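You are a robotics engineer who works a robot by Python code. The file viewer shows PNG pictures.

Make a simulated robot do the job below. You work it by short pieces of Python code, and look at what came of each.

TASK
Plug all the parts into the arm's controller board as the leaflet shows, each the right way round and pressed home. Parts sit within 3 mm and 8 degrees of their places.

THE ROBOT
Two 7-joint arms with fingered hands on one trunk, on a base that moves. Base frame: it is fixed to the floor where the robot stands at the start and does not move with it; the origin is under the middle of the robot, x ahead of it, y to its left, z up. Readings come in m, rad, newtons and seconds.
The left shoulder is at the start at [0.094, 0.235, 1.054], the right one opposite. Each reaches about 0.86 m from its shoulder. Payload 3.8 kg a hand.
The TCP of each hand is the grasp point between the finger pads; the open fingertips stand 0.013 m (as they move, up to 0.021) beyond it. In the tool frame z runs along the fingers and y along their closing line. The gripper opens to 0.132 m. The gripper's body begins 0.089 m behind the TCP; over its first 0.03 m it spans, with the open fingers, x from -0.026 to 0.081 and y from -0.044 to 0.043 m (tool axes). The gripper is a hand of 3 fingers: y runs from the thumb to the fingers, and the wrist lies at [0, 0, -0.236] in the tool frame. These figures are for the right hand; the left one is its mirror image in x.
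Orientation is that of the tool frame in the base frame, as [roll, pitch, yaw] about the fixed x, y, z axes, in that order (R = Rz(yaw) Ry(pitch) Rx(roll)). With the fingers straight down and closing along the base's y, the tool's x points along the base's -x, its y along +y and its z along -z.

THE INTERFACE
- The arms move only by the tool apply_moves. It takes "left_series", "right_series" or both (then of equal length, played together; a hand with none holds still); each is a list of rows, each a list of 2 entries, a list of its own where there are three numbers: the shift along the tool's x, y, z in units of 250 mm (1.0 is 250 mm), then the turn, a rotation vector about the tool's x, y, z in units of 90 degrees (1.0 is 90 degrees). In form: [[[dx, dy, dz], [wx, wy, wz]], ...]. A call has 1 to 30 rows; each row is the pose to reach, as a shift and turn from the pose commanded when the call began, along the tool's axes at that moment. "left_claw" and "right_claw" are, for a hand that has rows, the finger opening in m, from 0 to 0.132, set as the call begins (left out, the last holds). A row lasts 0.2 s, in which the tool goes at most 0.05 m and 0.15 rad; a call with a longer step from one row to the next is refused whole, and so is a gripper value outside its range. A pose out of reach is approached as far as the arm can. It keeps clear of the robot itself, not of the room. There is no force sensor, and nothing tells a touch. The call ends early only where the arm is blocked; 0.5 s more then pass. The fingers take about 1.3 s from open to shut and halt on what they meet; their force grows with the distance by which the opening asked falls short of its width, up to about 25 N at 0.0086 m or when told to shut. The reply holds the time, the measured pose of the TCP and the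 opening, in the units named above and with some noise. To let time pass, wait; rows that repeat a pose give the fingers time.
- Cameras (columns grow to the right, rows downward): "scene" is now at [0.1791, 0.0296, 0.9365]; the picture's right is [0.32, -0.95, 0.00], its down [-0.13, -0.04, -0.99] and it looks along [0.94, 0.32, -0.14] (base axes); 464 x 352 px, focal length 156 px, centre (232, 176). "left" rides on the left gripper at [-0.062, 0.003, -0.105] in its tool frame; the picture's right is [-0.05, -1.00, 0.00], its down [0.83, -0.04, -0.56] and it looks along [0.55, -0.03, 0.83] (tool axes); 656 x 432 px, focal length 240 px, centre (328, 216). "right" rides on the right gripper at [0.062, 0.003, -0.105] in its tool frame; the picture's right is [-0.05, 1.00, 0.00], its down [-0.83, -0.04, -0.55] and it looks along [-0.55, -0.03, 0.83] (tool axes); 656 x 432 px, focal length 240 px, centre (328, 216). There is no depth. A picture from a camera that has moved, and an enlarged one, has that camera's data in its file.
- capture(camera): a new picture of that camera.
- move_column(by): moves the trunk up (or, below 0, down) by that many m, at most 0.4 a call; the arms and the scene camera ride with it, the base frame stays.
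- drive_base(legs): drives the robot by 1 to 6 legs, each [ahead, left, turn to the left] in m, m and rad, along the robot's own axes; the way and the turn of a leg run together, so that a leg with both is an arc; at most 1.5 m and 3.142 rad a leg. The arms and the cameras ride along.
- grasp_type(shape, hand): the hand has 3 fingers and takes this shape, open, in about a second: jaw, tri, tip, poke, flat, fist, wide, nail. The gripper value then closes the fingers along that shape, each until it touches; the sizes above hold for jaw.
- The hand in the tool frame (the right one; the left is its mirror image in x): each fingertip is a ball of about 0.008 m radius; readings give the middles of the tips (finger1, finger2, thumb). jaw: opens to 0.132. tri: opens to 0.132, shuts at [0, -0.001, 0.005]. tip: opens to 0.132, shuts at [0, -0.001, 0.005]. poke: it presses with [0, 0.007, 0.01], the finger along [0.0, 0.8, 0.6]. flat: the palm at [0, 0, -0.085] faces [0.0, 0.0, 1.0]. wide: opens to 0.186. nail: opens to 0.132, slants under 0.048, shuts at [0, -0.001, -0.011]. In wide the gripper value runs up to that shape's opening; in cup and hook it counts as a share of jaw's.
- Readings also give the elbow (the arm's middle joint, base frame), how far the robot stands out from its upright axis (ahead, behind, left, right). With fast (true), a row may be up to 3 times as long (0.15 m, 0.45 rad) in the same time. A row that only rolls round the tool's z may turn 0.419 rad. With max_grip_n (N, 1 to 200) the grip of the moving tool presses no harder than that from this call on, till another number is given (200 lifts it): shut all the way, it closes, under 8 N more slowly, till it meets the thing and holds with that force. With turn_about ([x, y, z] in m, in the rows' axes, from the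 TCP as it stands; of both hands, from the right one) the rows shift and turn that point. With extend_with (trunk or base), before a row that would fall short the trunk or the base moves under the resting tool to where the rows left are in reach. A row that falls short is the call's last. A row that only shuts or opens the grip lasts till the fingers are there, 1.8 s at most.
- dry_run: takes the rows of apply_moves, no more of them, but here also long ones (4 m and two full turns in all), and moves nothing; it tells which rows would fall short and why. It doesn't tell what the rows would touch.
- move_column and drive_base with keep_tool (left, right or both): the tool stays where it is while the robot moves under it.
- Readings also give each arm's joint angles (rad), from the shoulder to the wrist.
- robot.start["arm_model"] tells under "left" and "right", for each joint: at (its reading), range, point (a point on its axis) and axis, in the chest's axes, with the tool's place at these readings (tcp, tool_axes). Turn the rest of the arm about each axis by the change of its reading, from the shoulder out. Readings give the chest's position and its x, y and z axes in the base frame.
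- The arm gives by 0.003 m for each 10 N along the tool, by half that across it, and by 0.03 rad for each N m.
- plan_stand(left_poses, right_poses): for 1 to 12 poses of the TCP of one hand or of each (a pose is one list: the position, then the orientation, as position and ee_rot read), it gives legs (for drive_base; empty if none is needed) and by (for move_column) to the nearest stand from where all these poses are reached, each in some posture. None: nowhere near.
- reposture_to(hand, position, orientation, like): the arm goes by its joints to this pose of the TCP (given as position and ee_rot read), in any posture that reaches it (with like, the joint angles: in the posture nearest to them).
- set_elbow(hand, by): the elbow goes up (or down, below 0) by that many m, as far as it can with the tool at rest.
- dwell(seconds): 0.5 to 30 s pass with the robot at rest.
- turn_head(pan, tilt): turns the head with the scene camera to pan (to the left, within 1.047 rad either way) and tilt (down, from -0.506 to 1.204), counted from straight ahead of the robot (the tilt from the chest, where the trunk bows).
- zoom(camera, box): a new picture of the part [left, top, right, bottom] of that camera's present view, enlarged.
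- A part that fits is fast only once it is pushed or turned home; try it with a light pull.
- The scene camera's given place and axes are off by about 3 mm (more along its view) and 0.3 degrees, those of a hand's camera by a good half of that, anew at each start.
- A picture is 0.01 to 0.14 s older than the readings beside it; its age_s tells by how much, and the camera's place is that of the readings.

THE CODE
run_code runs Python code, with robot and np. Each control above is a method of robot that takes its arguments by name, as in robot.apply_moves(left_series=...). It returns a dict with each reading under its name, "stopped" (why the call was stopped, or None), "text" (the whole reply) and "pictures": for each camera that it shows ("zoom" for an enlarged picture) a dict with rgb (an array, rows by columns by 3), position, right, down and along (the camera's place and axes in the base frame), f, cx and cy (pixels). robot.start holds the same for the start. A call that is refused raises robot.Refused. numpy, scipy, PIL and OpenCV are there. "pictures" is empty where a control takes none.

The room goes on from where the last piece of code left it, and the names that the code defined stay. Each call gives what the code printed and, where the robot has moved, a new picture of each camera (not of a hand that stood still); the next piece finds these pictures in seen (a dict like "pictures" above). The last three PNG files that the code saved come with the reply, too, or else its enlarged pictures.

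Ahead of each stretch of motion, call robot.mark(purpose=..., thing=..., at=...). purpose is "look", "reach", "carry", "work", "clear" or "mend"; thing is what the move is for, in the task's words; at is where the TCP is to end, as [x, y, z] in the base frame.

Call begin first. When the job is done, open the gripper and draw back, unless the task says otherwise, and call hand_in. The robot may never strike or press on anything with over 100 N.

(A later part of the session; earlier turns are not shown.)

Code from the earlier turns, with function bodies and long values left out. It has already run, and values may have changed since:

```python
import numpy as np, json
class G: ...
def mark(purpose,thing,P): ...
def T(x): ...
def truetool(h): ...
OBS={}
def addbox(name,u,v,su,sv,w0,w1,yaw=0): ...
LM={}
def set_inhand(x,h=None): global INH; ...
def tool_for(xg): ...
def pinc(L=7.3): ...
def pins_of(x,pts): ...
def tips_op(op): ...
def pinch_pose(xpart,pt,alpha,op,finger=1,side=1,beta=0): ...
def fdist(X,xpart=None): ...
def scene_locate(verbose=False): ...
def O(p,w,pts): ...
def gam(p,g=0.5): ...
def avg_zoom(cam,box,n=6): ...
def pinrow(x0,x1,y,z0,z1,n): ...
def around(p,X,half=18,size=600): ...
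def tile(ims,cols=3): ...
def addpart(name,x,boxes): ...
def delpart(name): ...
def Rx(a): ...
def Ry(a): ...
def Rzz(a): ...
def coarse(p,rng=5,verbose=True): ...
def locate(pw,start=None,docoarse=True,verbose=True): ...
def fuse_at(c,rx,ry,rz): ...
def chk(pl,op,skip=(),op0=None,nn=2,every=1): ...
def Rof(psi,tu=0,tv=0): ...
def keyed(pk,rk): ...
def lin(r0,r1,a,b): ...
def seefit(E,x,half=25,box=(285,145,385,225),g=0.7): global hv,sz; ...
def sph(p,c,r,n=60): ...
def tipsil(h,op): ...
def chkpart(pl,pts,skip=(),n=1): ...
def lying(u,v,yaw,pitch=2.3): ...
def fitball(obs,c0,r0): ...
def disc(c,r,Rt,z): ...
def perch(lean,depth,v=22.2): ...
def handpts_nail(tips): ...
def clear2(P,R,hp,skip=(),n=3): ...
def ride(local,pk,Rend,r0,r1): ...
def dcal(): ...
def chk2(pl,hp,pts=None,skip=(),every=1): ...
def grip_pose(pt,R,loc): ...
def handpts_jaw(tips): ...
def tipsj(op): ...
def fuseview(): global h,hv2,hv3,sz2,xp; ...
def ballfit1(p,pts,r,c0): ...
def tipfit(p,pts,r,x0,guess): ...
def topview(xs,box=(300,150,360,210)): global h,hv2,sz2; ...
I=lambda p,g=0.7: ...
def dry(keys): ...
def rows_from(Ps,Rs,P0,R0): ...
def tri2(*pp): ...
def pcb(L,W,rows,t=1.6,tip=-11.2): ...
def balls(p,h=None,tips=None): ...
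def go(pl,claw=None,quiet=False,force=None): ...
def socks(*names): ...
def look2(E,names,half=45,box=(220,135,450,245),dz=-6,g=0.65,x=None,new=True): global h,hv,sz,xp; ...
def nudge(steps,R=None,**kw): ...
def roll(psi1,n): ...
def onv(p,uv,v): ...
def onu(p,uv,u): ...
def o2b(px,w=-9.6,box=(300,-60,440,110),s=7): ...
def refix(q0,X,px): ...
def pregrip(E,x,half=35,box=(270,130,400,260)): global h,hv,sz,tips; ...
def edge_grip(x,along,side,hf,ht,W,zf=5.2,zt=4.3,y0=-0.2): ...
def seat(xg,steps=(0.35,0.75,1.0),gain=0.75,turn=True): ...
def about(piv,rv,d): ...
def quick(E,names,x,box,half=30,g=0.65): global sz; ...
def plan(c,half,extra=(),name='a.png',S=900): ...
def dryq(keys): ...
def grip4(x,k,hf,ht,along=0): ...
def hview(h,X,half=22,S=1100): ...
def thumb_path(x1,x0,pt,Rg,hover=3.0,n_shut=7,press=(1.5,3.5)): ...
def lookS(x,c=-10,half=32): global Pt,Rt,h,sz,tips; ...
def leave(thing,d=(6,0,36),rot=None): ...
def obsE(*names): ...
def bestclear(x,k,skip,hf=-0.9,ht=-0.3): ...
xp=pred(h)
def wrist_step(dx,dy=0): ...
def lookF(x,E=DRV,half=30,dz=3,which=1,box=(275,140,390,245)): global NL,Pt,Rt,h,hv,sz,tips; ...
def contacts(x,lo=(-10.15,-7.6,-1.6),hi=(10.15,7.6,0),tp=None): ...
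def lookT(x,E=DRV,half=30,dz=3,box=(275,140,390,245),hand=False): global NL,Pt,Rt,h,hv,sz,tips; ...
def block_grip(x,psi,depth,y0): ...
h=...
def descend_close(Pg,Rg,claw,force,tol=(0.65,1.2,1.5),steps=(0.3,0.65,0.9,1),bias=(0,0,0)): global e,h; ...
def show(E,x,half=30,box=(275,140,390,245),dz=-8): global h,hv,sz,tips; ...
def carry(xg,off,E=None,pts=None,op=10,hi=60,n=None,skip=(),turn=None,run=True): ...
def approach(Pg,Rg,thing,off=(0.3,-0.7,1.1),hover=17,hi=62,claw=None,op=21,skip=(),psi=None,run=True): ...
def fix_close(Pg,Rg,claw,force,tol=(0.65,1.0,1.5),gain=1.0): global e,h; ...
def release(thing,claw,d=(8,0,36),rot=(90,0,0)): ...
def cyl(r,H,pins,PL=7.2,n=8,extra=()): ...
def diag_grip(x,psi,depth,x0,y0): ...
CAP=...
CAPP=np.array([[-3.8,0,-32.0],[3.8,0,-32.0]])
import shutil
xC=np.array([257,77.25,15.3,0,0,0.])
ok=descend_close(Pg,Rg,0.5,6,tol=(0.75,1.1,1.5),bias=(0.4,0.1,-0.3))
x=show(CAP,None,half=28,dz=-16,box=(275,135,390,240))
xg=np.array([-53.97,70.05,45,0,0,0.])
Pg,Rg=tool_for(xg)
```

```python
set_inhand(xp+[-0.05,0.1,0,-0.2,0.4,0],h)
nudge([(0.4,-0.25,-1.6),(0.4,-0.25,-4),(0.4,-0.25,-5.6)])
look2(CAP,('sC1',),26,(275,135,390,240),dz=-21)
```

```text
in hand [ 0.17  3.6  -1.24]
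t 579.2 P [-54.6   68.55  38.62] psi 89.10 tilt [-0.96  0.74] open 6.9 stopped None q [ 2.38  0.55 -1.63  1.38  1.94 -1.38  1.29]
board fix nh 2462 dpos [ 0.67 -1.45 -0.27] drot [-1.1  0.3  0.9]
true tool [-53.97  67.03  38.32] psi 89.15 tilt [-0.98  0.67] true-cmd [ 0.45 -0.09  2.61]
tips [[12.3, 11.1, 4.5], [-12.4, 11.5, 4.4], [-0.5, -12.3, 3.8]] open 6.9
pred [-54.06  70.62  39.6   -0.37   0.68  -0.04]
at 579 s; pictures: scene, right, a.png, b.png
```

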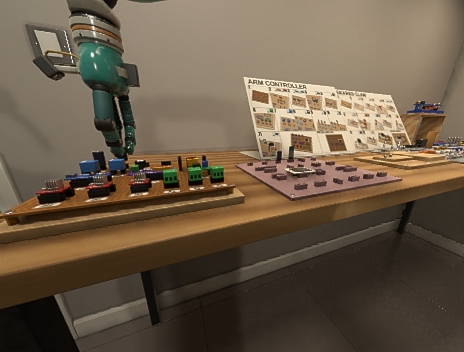

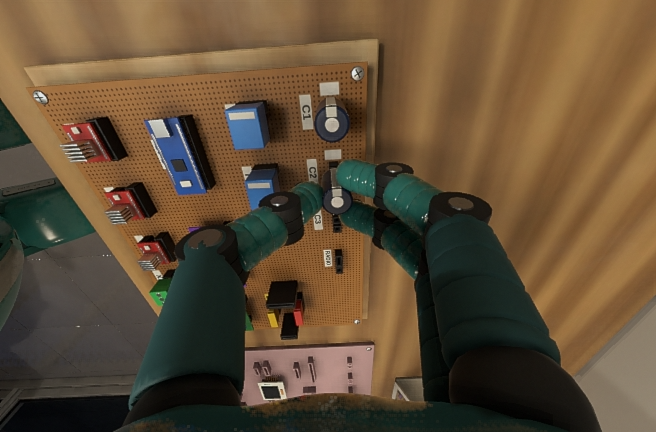

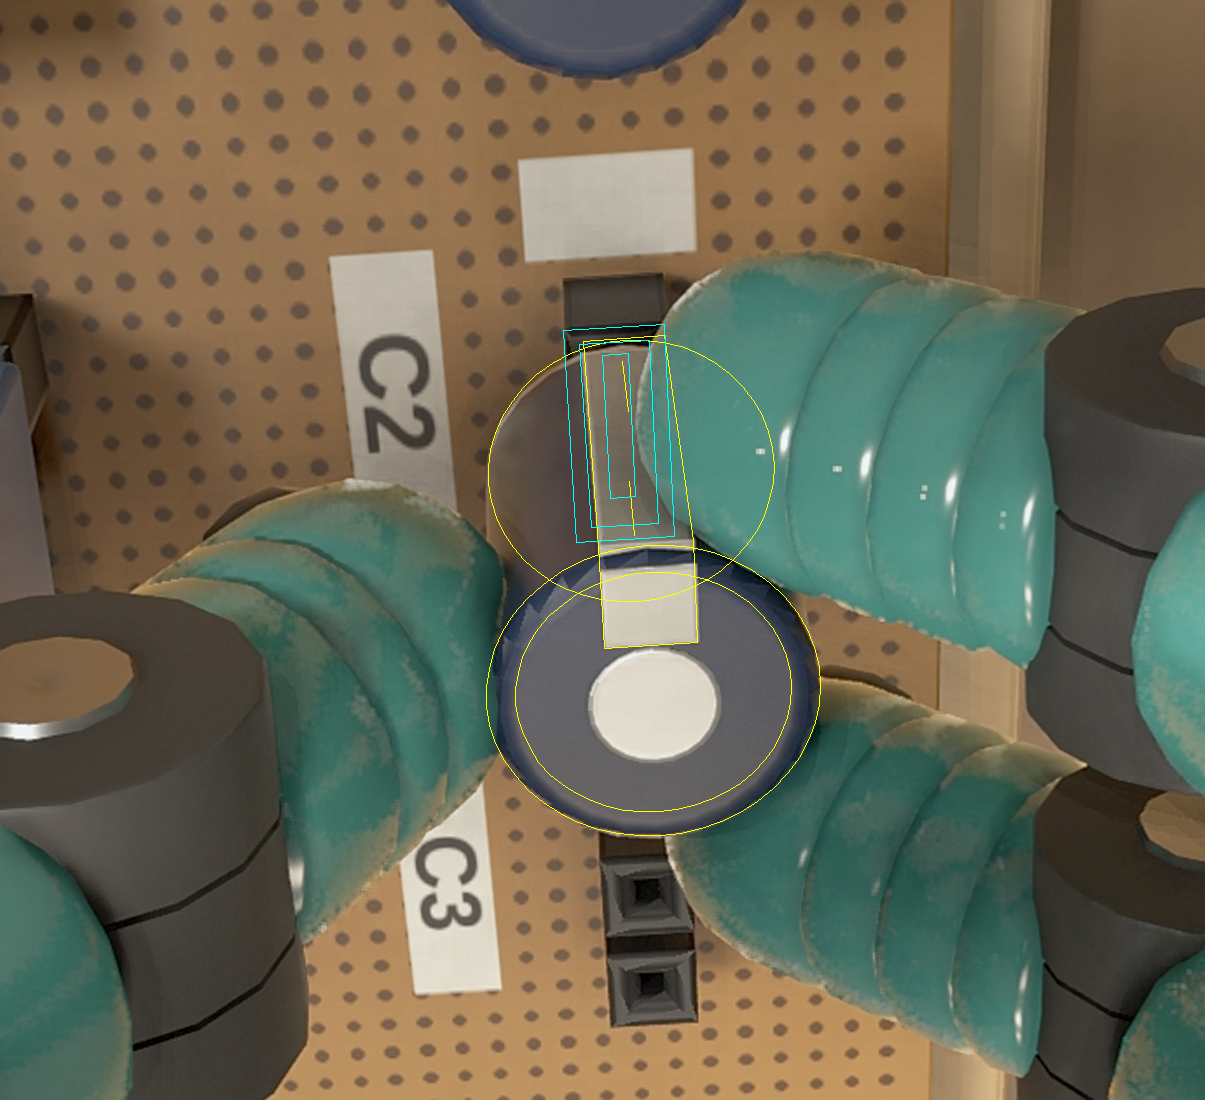

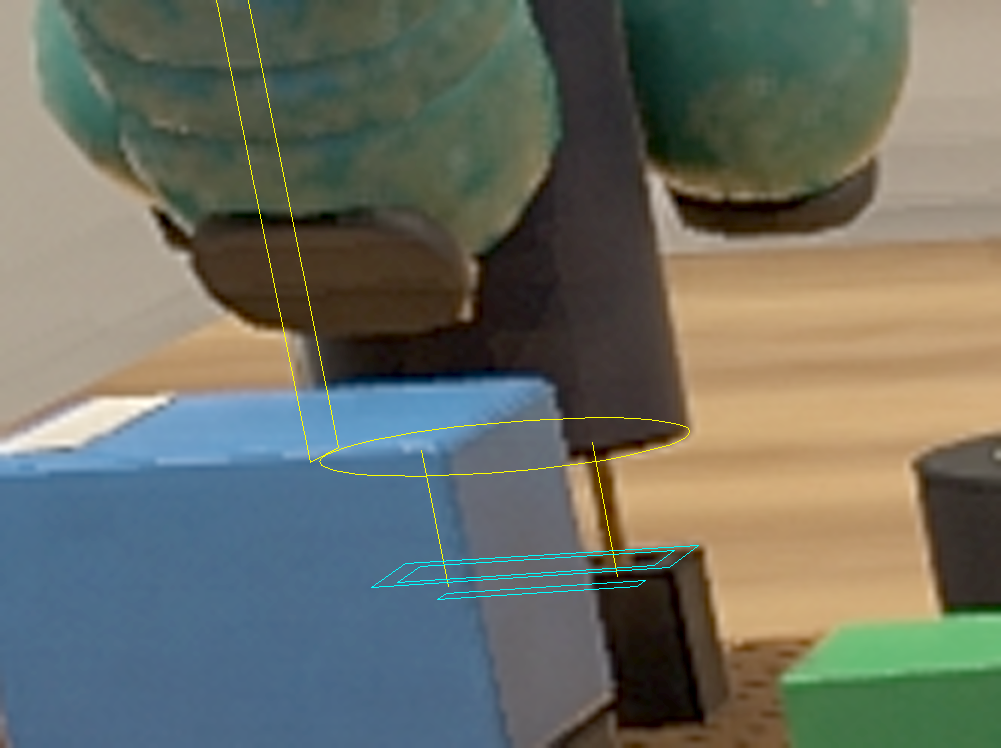

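```python
mark('work','capacitor',G.cmd[0]+[0,0,-5])
nudge([(0.2,-0.5,-0.2),(0.3,-0.9,-0.7),(0.4,-1.1,-1.5),(0.4,-1.3,-3),(0.5,-1.5,-4.7),(0.6,-1.7,-6.5)],claw=0,force=15)
look2(CAP,('sC1',),26,(275,135,390,240),dz=-18,x=[-53.97,70.05,37.0,0,0,0])
```

```text
t 580.8 P [-53.77  67.88  33.52] psi 88.98 tilt [-1.07  0.91] open 6.6 stopped None q [ 2.38  0.55 -1.63  1.39  1.94 -1.37  1.3 ]
board fix nh 2465 dpos [ 0.35 -2.28  1.26] drot [-1.8  0.1  3.1]
true tool [-53.43  65.59  34.77] psi 89.16 tilt [-1.08  0.81] true-cmd [0.39 0.18 5.56]
tips [[11.6, 10.0, 5.0], [-11.9, 11.2, 5.8], [-0.9, -10.7, 4.0]] open 6.6
pred [-53.97  70.05  37.     0.     0.     0.  ]
at 581 s; pictures: scene, right, a.png, b.png
```

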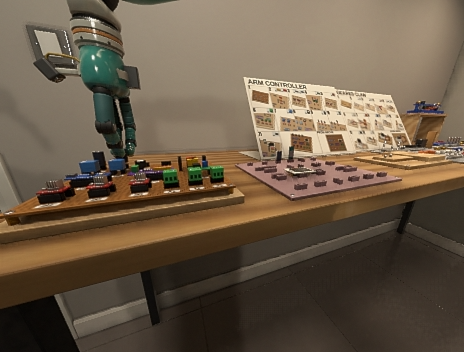

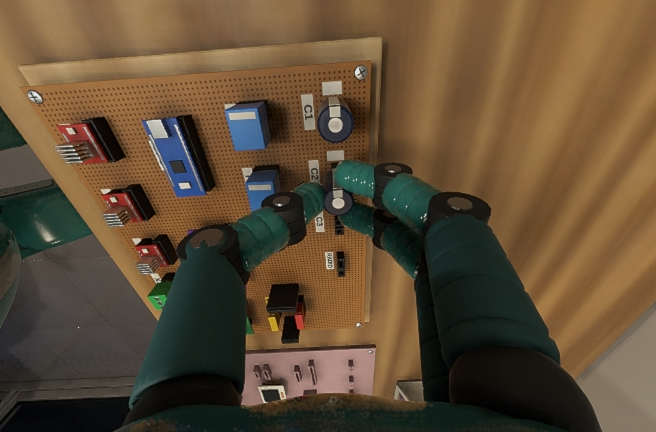

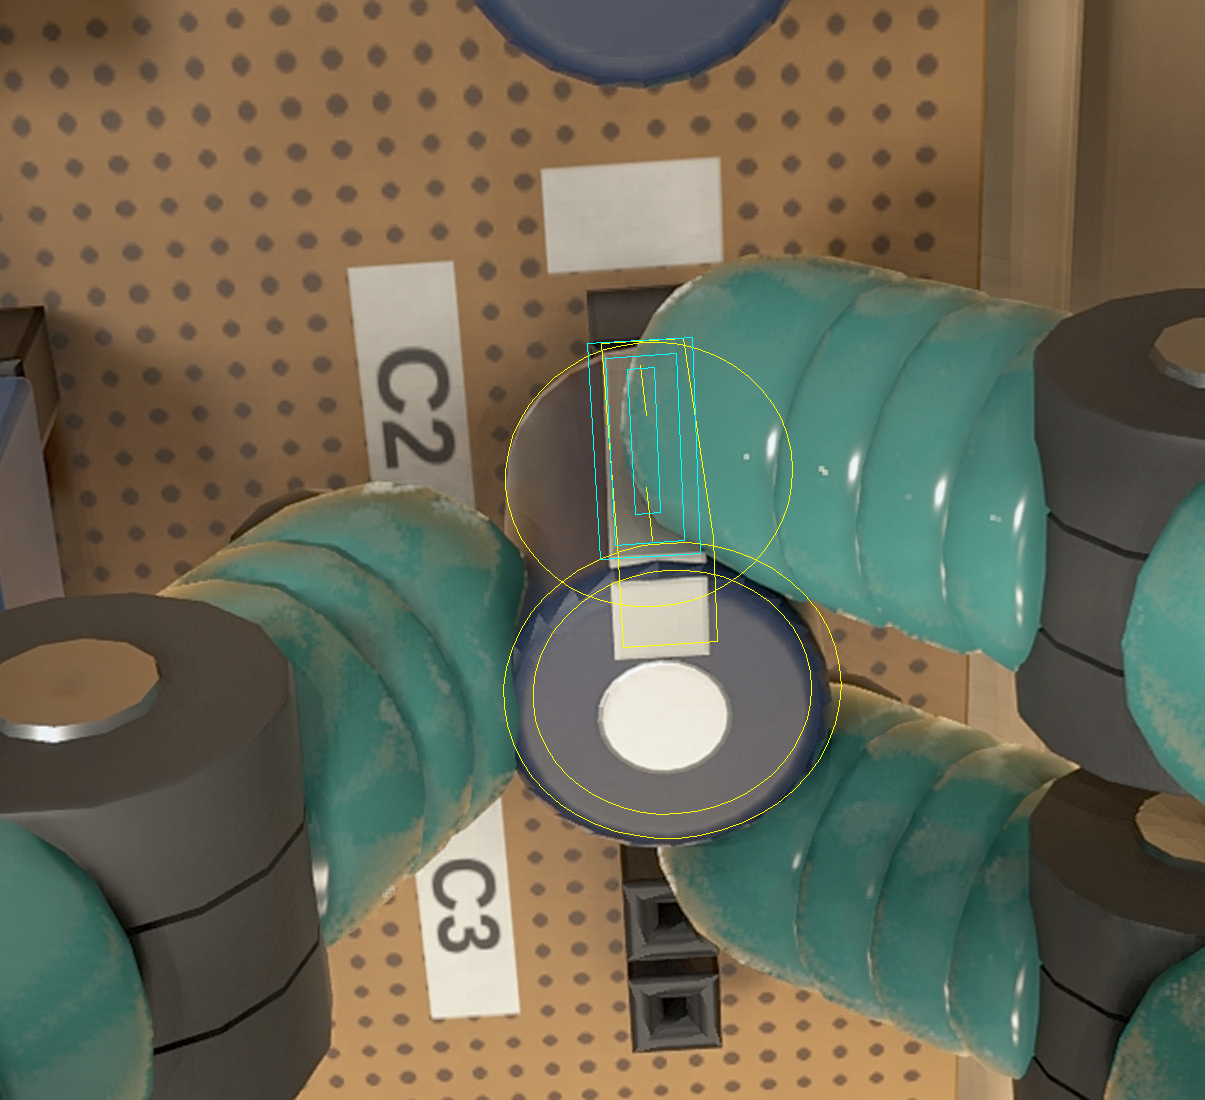

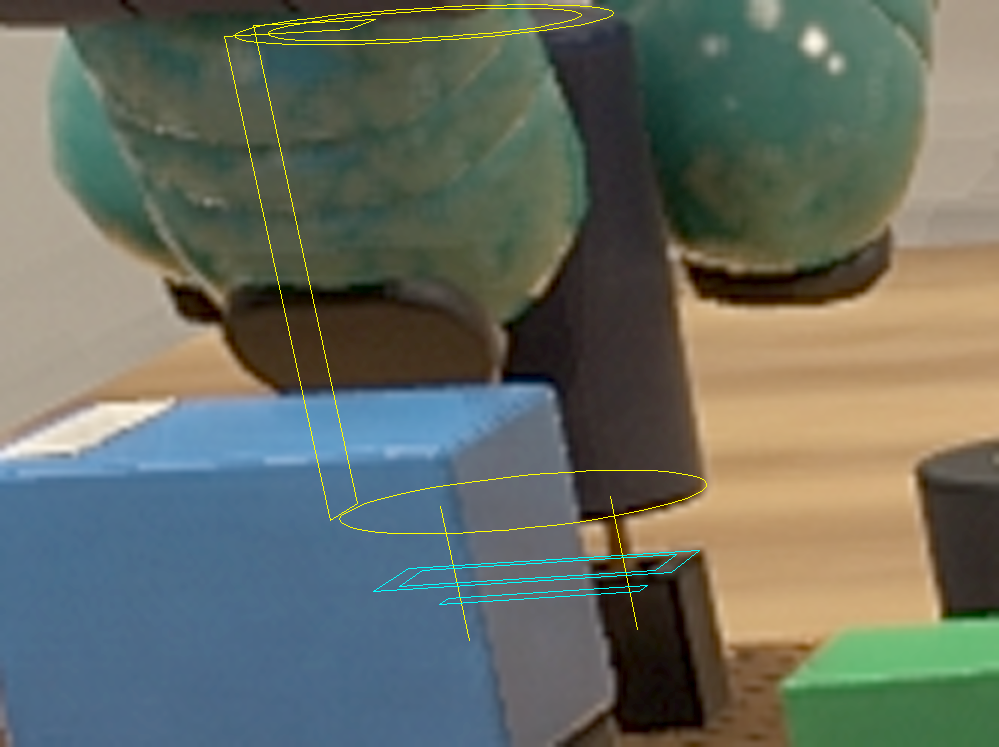

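```python
nudge([(-0.3,0.1,-0.4),(-0.4,0.1,-1.6),(-0.4,0.1,-3.3),(-0.3,0,-5.1),(-0.2,-0.1,-6.6),(-0.1,-0.2,-7.8)],claw=0,force=18)
look2(CAP,('sC1',),26,(275,135,390,240),dz=-15,x=[-53.97,70.05,33.3,0,0,0]);shutil.copy('b.png','c.png')
d=dcal()
if 8<d[2]<11 and truetool(h)[0][2]<31.3:
    nudge([(-0.2,0.2,3),(-0.4,0.4,6.2),(-0.6,0.5,d[2]-0.5)])
    look2(CAP,('sC1',),26,(275,135,390,240),dz=-15,x=[-53.97,70.05,33.3,0,0,0])
```

```text
t 582.5 P [-54.28  66.67  30.92] psi 89.14 tilt [-1.13  1.08] open 7.4 stopped None q [ 2.37  0.55 -1.64  1.4   1.93 -1.35  1.3 ]
board fix nh 2457 dpos [ 0.25 -1.49 -0.58] drot [-0.5 -0.4  1. ]
true tool [-53.98  65.2   30.36] psi 89.20 tilt [-1.11  1.05] true-cmd [-0.06 -0.02  8.95]
tips [[11.6, 10.0, 5.0], [-11.7, 10.7, 4.5], [-0.3, -10.2, 2.9]] open 7.4
pred [-53.97  70.05  33.3    0.     0.     0.  ]
t 583.2 P [-54.1   67.42  30.82] psi 89.15 tilt [-0.91  0.73] open 7.1 stopped None q [ 2.37  0.55 -1.64  1.39  1.93 -1.36  1.3 ]
board fix nh 2455 dpos [ 0.2  -1.96  0.23] drot [-0.4  0.4  0.4]
true tool [-53.94  65.44  31.02] psi 89.18 tilt [-0.93  0.71] true-cmd [ 0.58 -0.28  1.16]
tips [[11.6, 10.0, 5.0], [-11.9, 11.4, 5.7], [-0.3, -10.2, 2.9]] open 7.1
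pred [-53.97  70.05  33.3    0.     0.     0.  ]
at 583 s; pictures: scene, right, c.png, a.png, b.png
```

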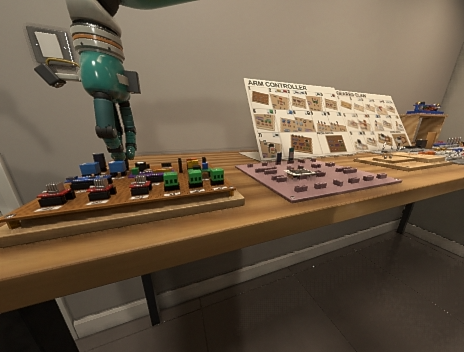

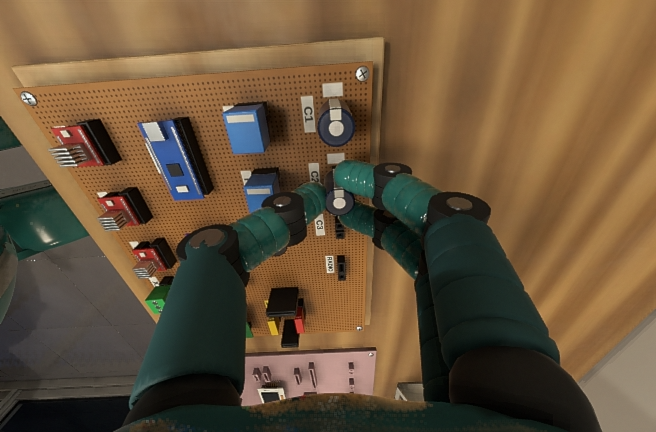

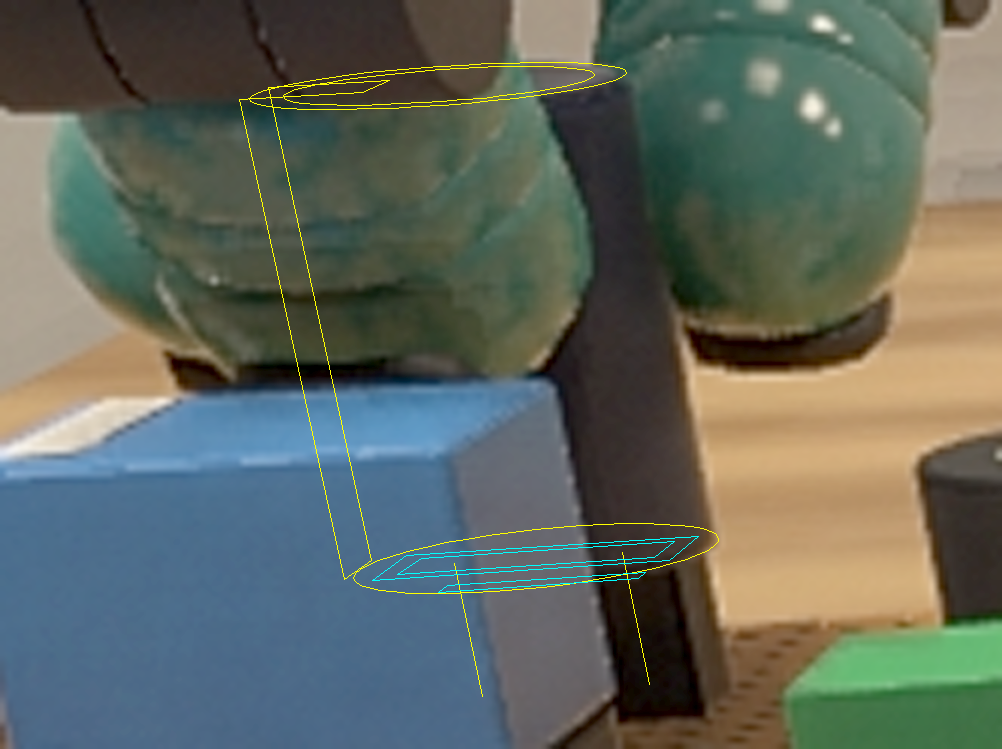

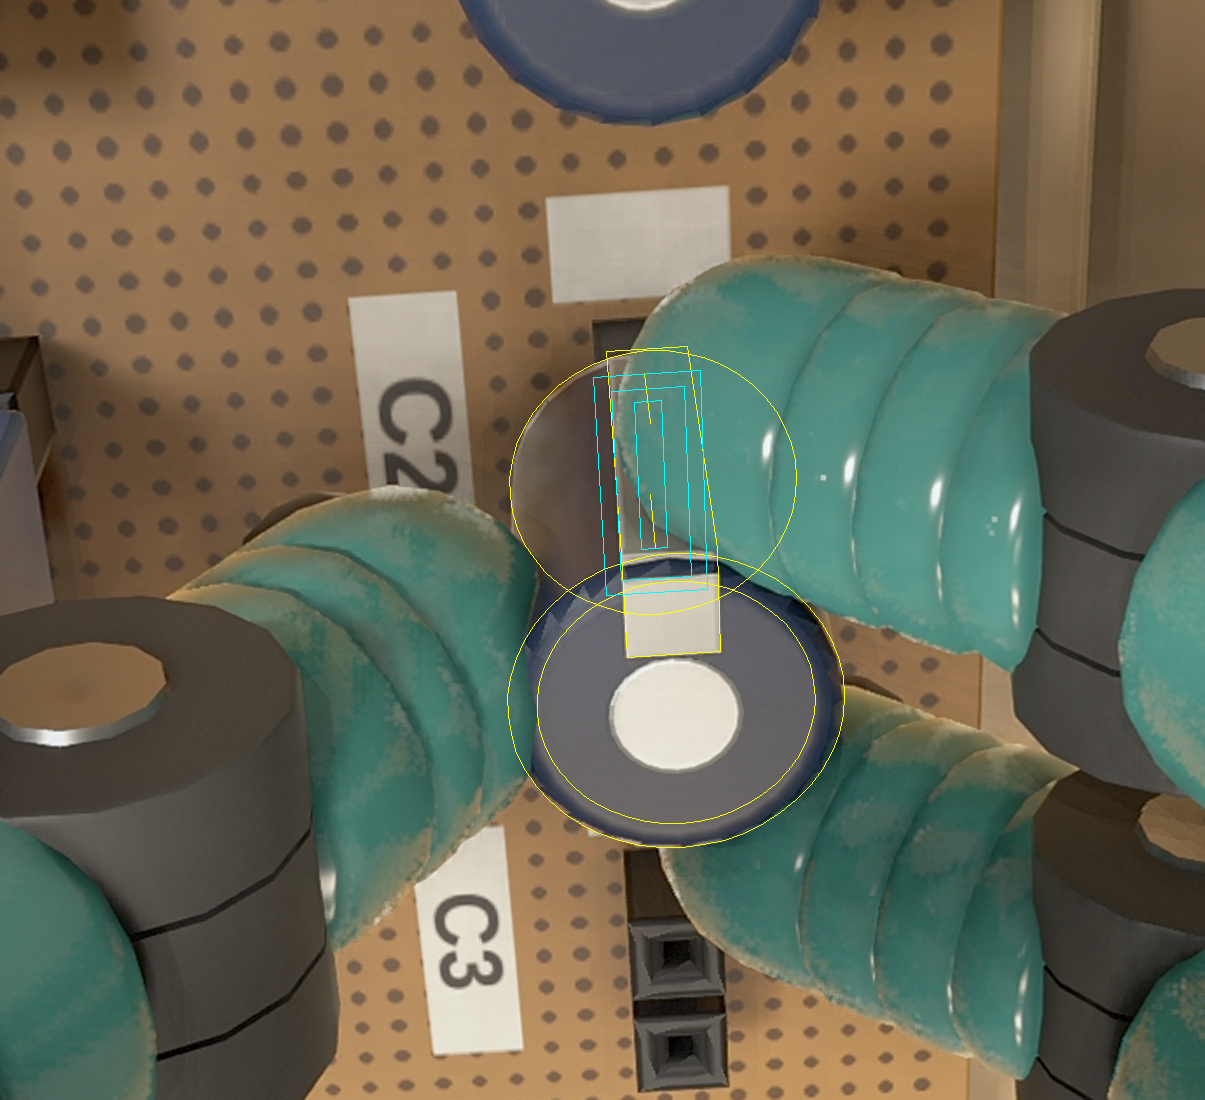

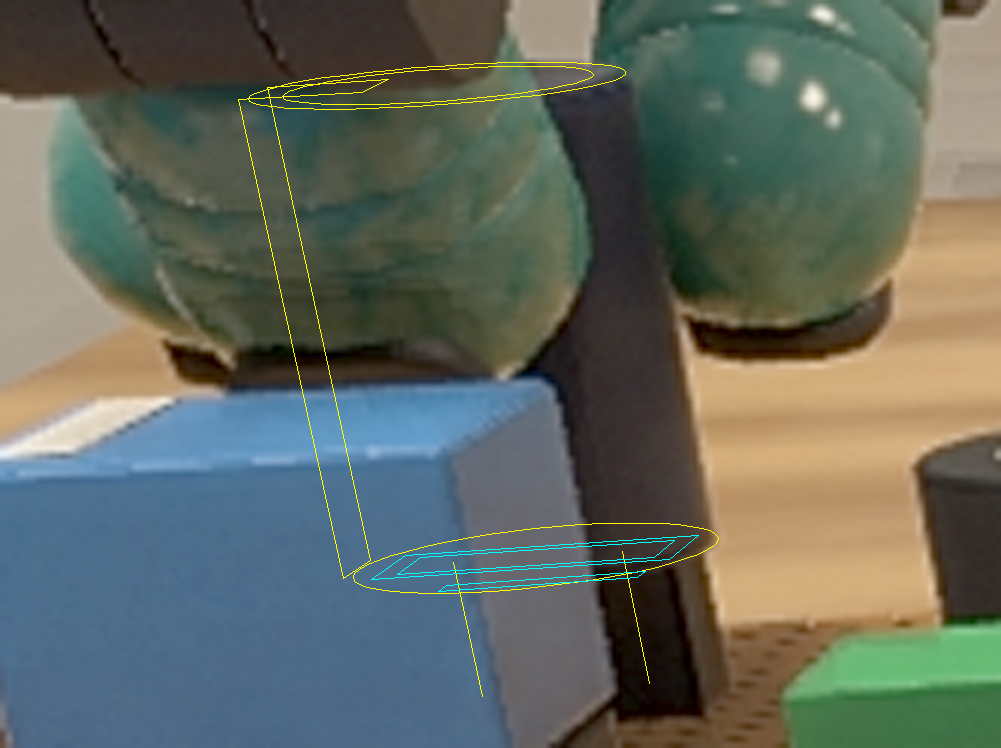

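```python
release('capacitor',17,d=(6,0,36))
addbox('C2',-54,70,16,16,8.5,33.5)
look2(CAP,('sC1',),30,(275,95,390,200),dz=-13,x=[-53.97,70.05,33.3,0,0,0]);shutil.copy('b.png','c.png')
xC=np.array([299,77.25,15.3,0,0,0.]);Pg,Rg=block_grip(xC,90,5.5,3.3)
print(clear2(Pg,Rg,handpts_jaw(tipsj(18)),skip=('cap2',),n=3))
pl=approach(Pg,Rg,'capacitor',off=(1.0,-1.0,0.5),hover=17,op=18,hi=68)
pregrip(CAP,xC,half=30,box=(275,115,390,220))
```

```text
rows 5 max step 14.8 mm 0.012 rad
t 585.3 P [-48.11  66.83  68.12] psi 89.97 tilt [-0.34  0.09] open 15.9 stopped None q [ 2.41  0.56 -1.6   1.36  1.97 -1.45  1.26]
board fix nh 2572 dpos [ 0.02 -1.56  0.18] drot [-2.1  0.6  0.3]
true tool [-48.16  65.07  68.26] psi 89.98 tilt [-0.38 -0.03] true-cmd [ 0.36 -0.64  2.4 ]
tips [[11.7, 16.0, 4.9], [-11.8, 16.3, 4.4], [0.8, -17.0, 5.1]] open 15.9
pred [-53.97  70.05  33.3    0.     0.     0.  ]
[(17.0, 'radio', 'f2'), (17.9, 'tray', 'f1n'), (24.4, 'hC1', 'f1')]
rows 13 max step 42.8 mm 0.000 rad
0 [-34.2  65.4  70.4] [(22.7, 'C2', 'f1n'), (34.1, 'K2', 'thn')] 
3 [73.6 68.3 70.4] [(37.0, 'red', 'thn'), (38.5, 'sdispR', 'thn')] 
6 [195.8  71.6  68.2] [(63.7, 'hC0', 'f2n'), (66.8, 'h1', 'thn')] 
9 [283.7  73.9  52.4] [(23.0, 'cap2', 'f2n'), (36.2, 'radio', 'f2')] 
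12 [298.4  74.3  33.4] [(6.8, 'cap2', 'f2'), (17.8, 'radio', 'f2')] 
every row is in reach
right fingertips at the last pose, as now bent (base frame): [[0.716, 0.127, 0.871], [0.711, 0.103
t 588.2 P [298.83  75.52  32.32] psi 89.97 tilt [-0.34  0.09] open 16.1 stopped None q [ 2.24  1.44 -1.69  1.78  1.85 -1.41  0.77]
tray fix 6 adj [ 0.27 -1.17 -0.44 -2.54  0.32  1.6 ] res {} rms 0.09
true tool [299.07  74.18  31.86] psi 90.06 tilt [-0.36 -0.05] true-cmd [ 1.07 -0.77  0.86]
open 16.1 [[11.7, 16.0, 4.9], [-11.8, 16.3, 4.4], [0.8, -17.0, 5.1]] 
tips in part frame [[-11.67, 12.91, 11.72], [11.83, 13.24, 12.07], [-0.74, -20.07, 11.48]]
at 588 s; pictures: scene, right, c.png, a.png, b.png
```

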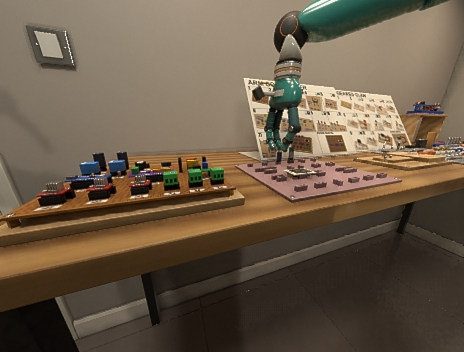

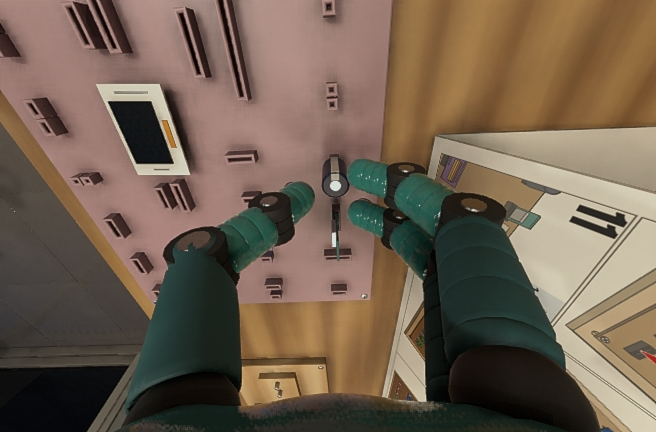

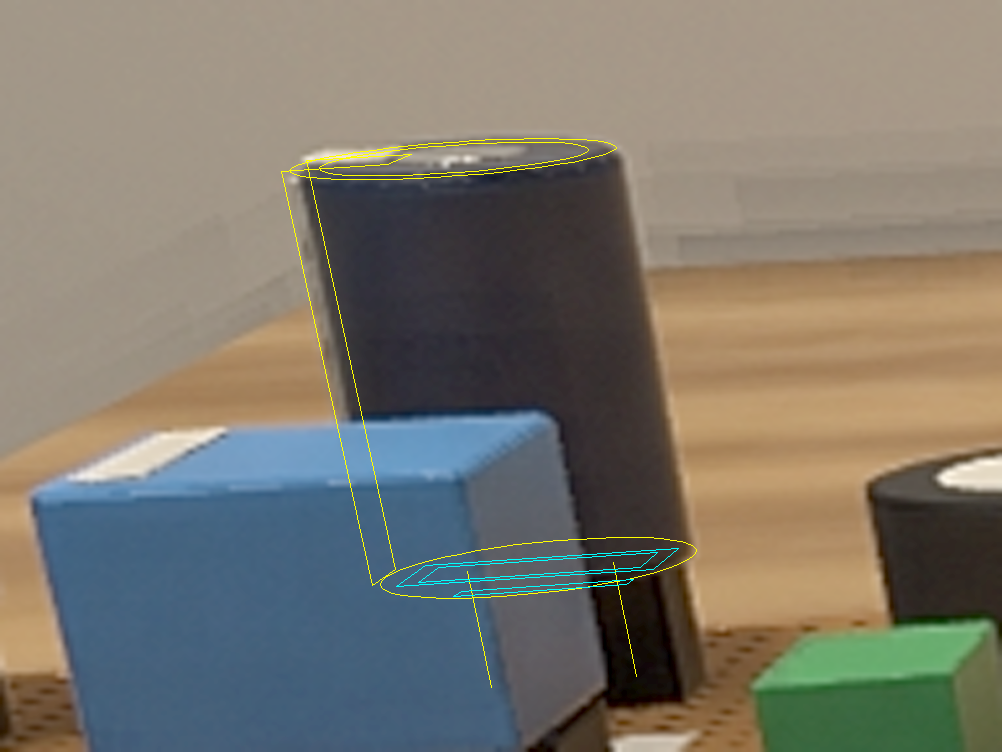

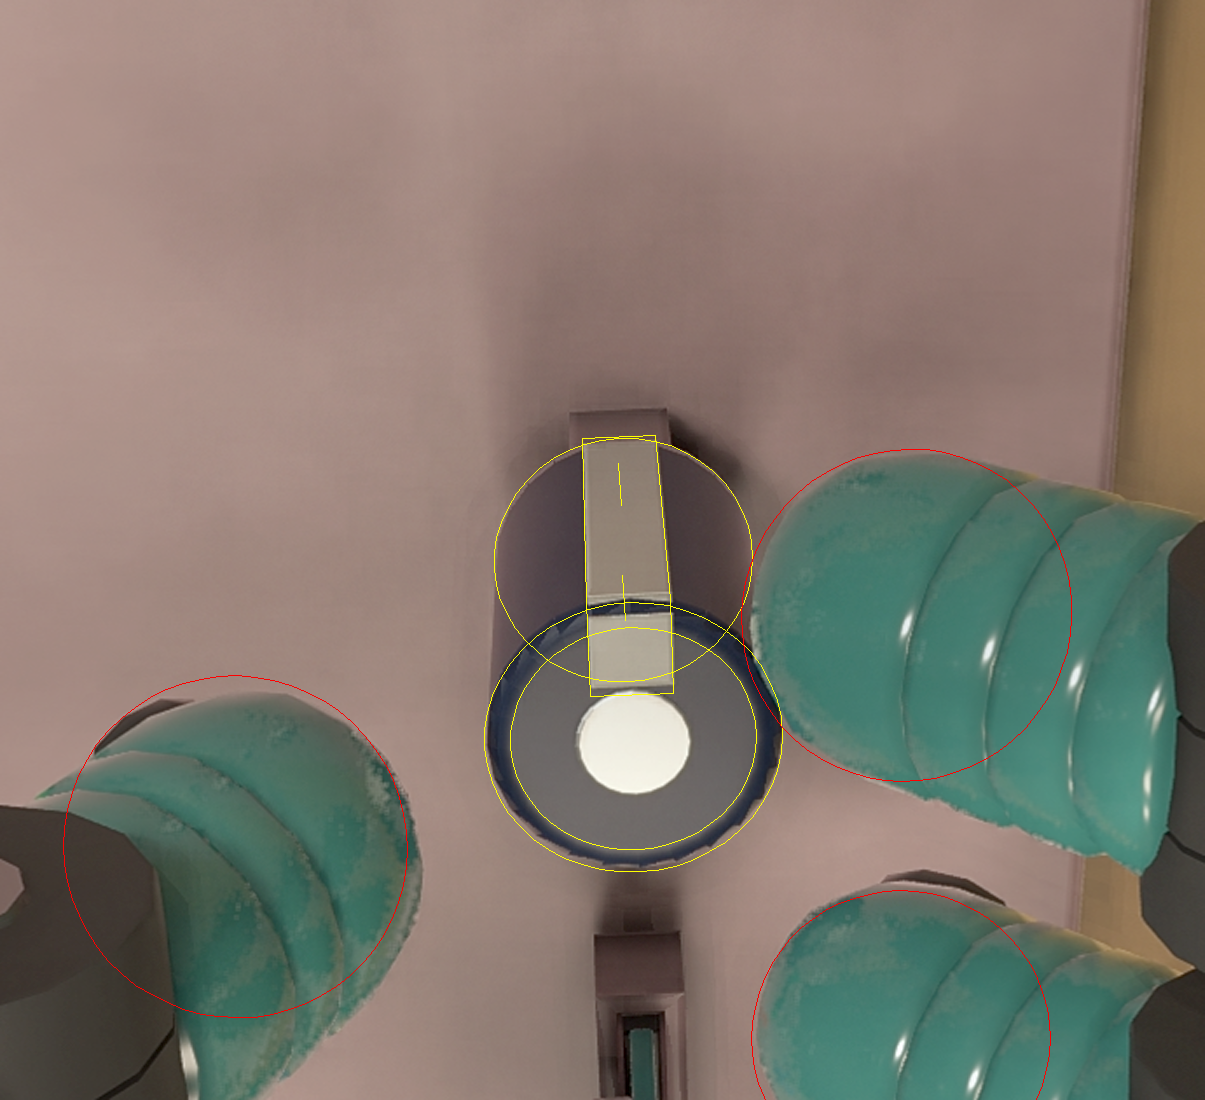

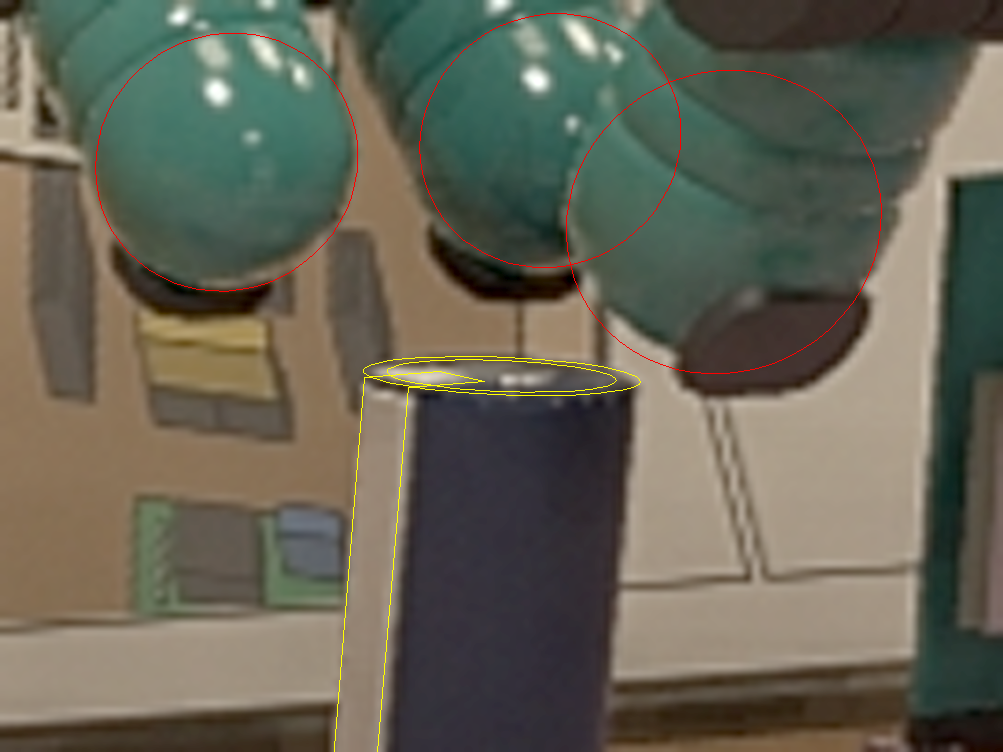

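```python
hRa=h;OBS.pop('cap2',None)
ok=descend_close(Pg,Rg,0.5,6,tol=(0.75,1.1,1.5),bias=(0.2,0.1,0));print(ok)
if ok: LM.pop('cap2',None)
pregrip(CAP,xC,half=30,box=(275,135,390,240));hRb=h
```

```text
move [  0.13  -0.13 -17.36]
t 589.3 P [299.24  76.71  14.22] psi 89.91 tilt [ 0.11 -0.15] open 16.1 stopped None q [ 2.21  1.43 -1.7   1.78  1.82 -1.38  0.78]
tray fix 5 adj [ 0.19 -2.27 -0.01  0.91  1.2   2.53] res {'h2': 0.28} rms 0.11
true tool [299.3   74.69  14.13] psi 90.06 tilt [ 0.05 -0.1 ] true-cmd [ 1.18 -0.13  0.49]
err in tool axes [-0.3   0.74  0.37]
t 591.2 P [299.37  76.53  14.22] psi 89.91 tilt [ 0.11 -0.15] open 5.6 stopped None q [ 2.21  1.43 -1.7   1.78  1.82 -1.38  0.78]
True
tray fix 4 adj [-0.04 -2.18 -0.06  0.1   0.17  3.07] res {'h2': 0.38} rms 0.15
true tool [299.31  74.54  14.14] psi 90.09 tilt [ 0.11 -0.14] true-cmd [ 1.19 -0.28  0.5 ]
open 5.6 [[12.0, 11.2, 5.5], [-12.0, 10.5, 4.7], [-0.5, -12.5, 4.0]] 
tips in part frame [[-11.69, 8.46, -6.71], [12.31, 7.8, -5.86], [0.84, -15.22, -5.13]]
at 591 s; pictures: scene, right, a.png, b.png
```

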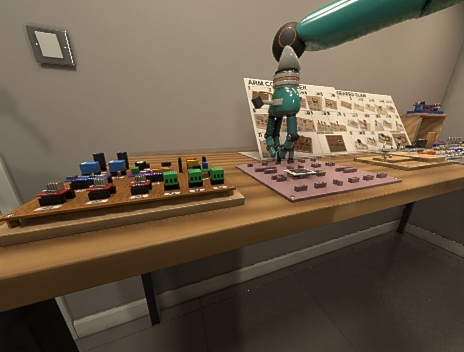

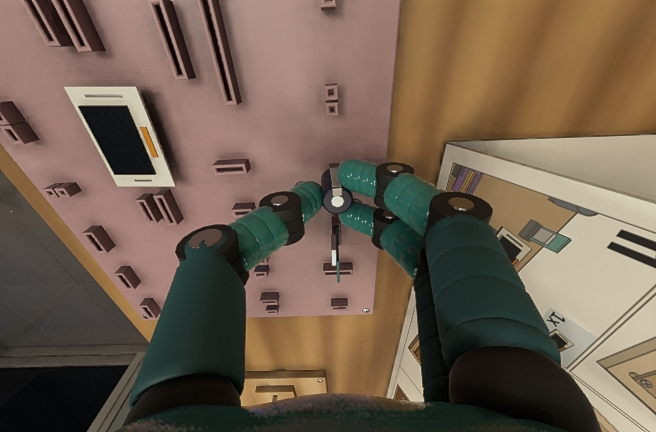

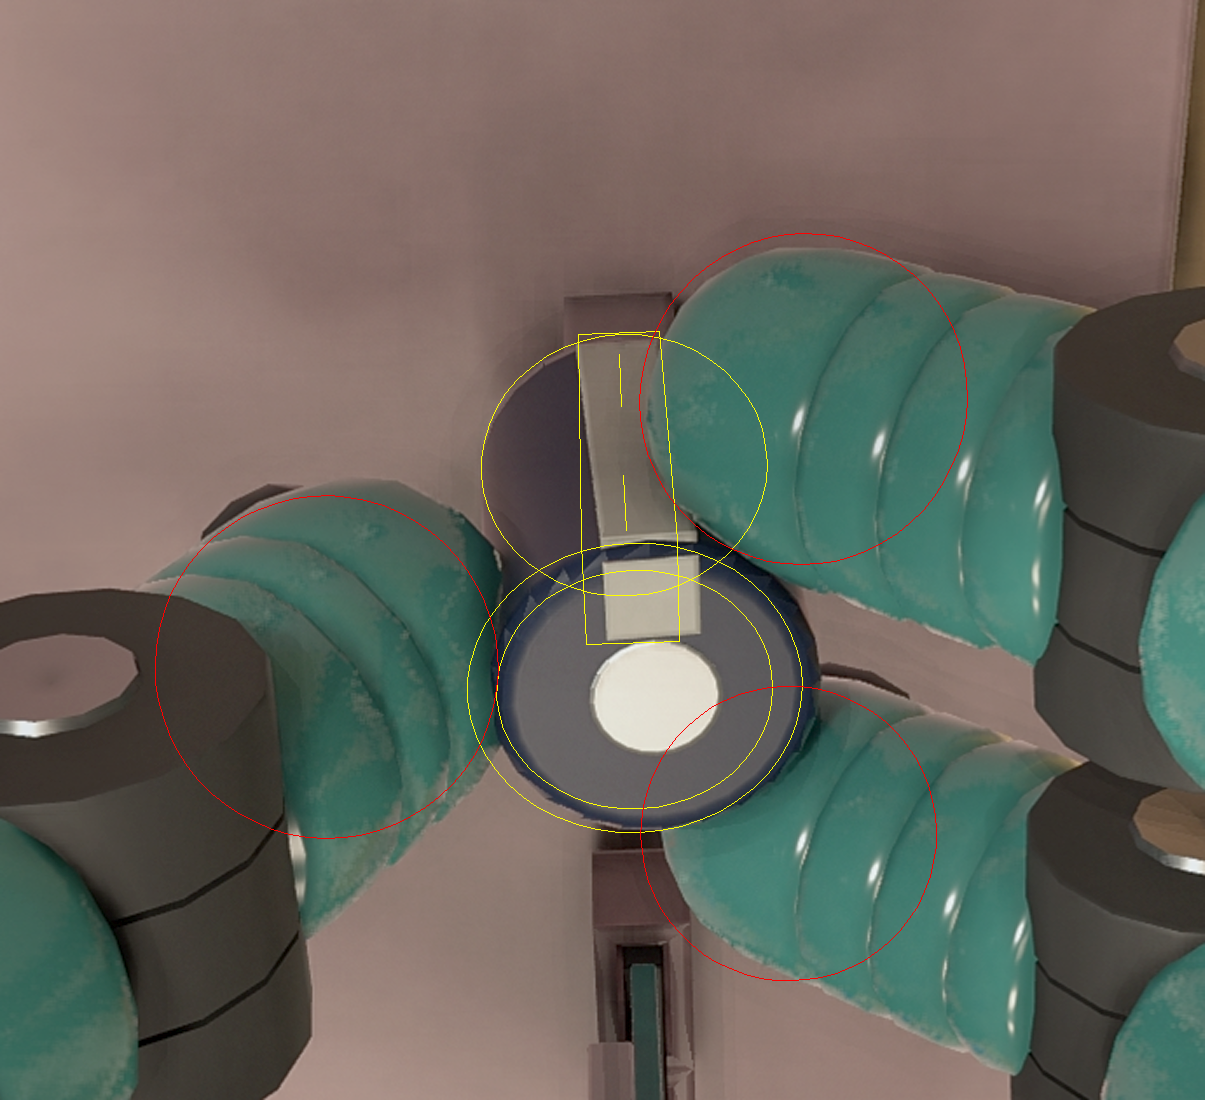

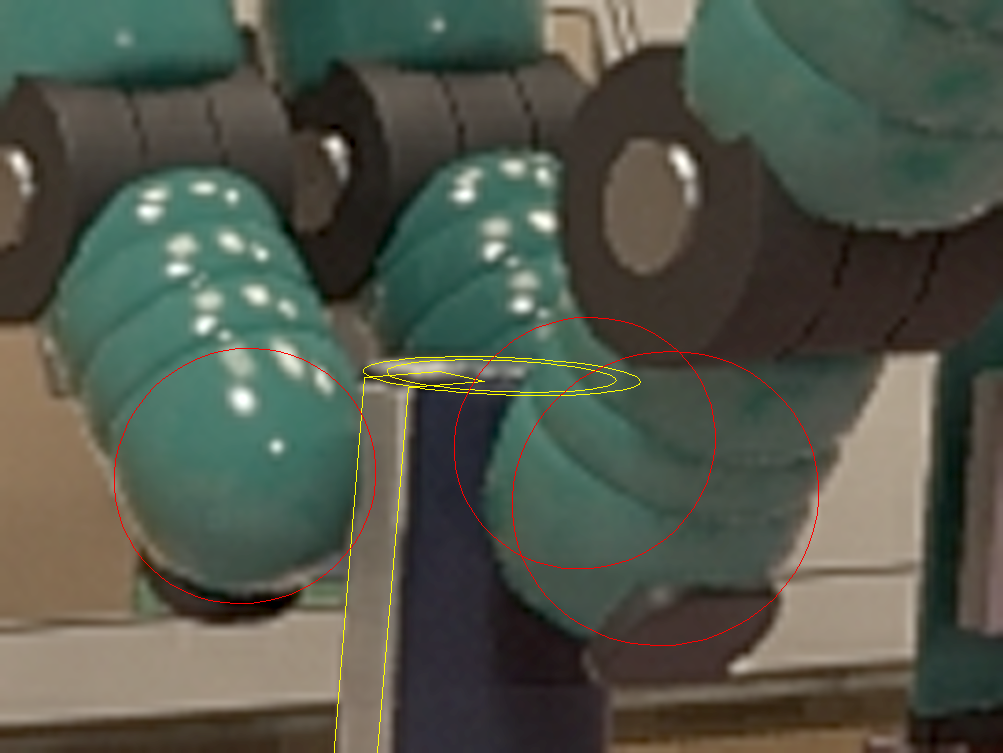

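```python
set_inhand([298.75,78.2,15.7,-2.2,-0.4,1.0],h)
mark('carry','capacitor',[-18,66,39])
nudge([(0,0,2),(0,0,6),(0,0,11),(0,0,15)])
x=show(CAP,None,half=28,dz=-16,box=(275,135,390,240))
```

```text
in hand [ 0.55  3.65 -1.57]
t 592.4 P [299.07  74.75  27.62] psi 89.91 tilt [ 0.11 -0.15] open 5.6 stopped None q [ 2.25  1.44 -1.72  1.78  1.84 -1.4   0.77]
tray fix 6 adj [-0.36 -0.82 -0.12 -1.05  0.15  2.19] res {} rms 0.09
true tool [298.7   73.95  27.49] psi 90.04 tilt [ 0.11 -0.21] true-cmd [ 0.57 -0.87 -1.15]
open 5.6 [[12.0, 11.2, 5.5], [-12.0, 10.5, 4.7], [-0.5, -12.5, 4.0]]
drawn at [298.14  77.61  29.05  -2.27  -0.4    0.95]
at 592 s; pictures: scene, right, a.png, b.png
```

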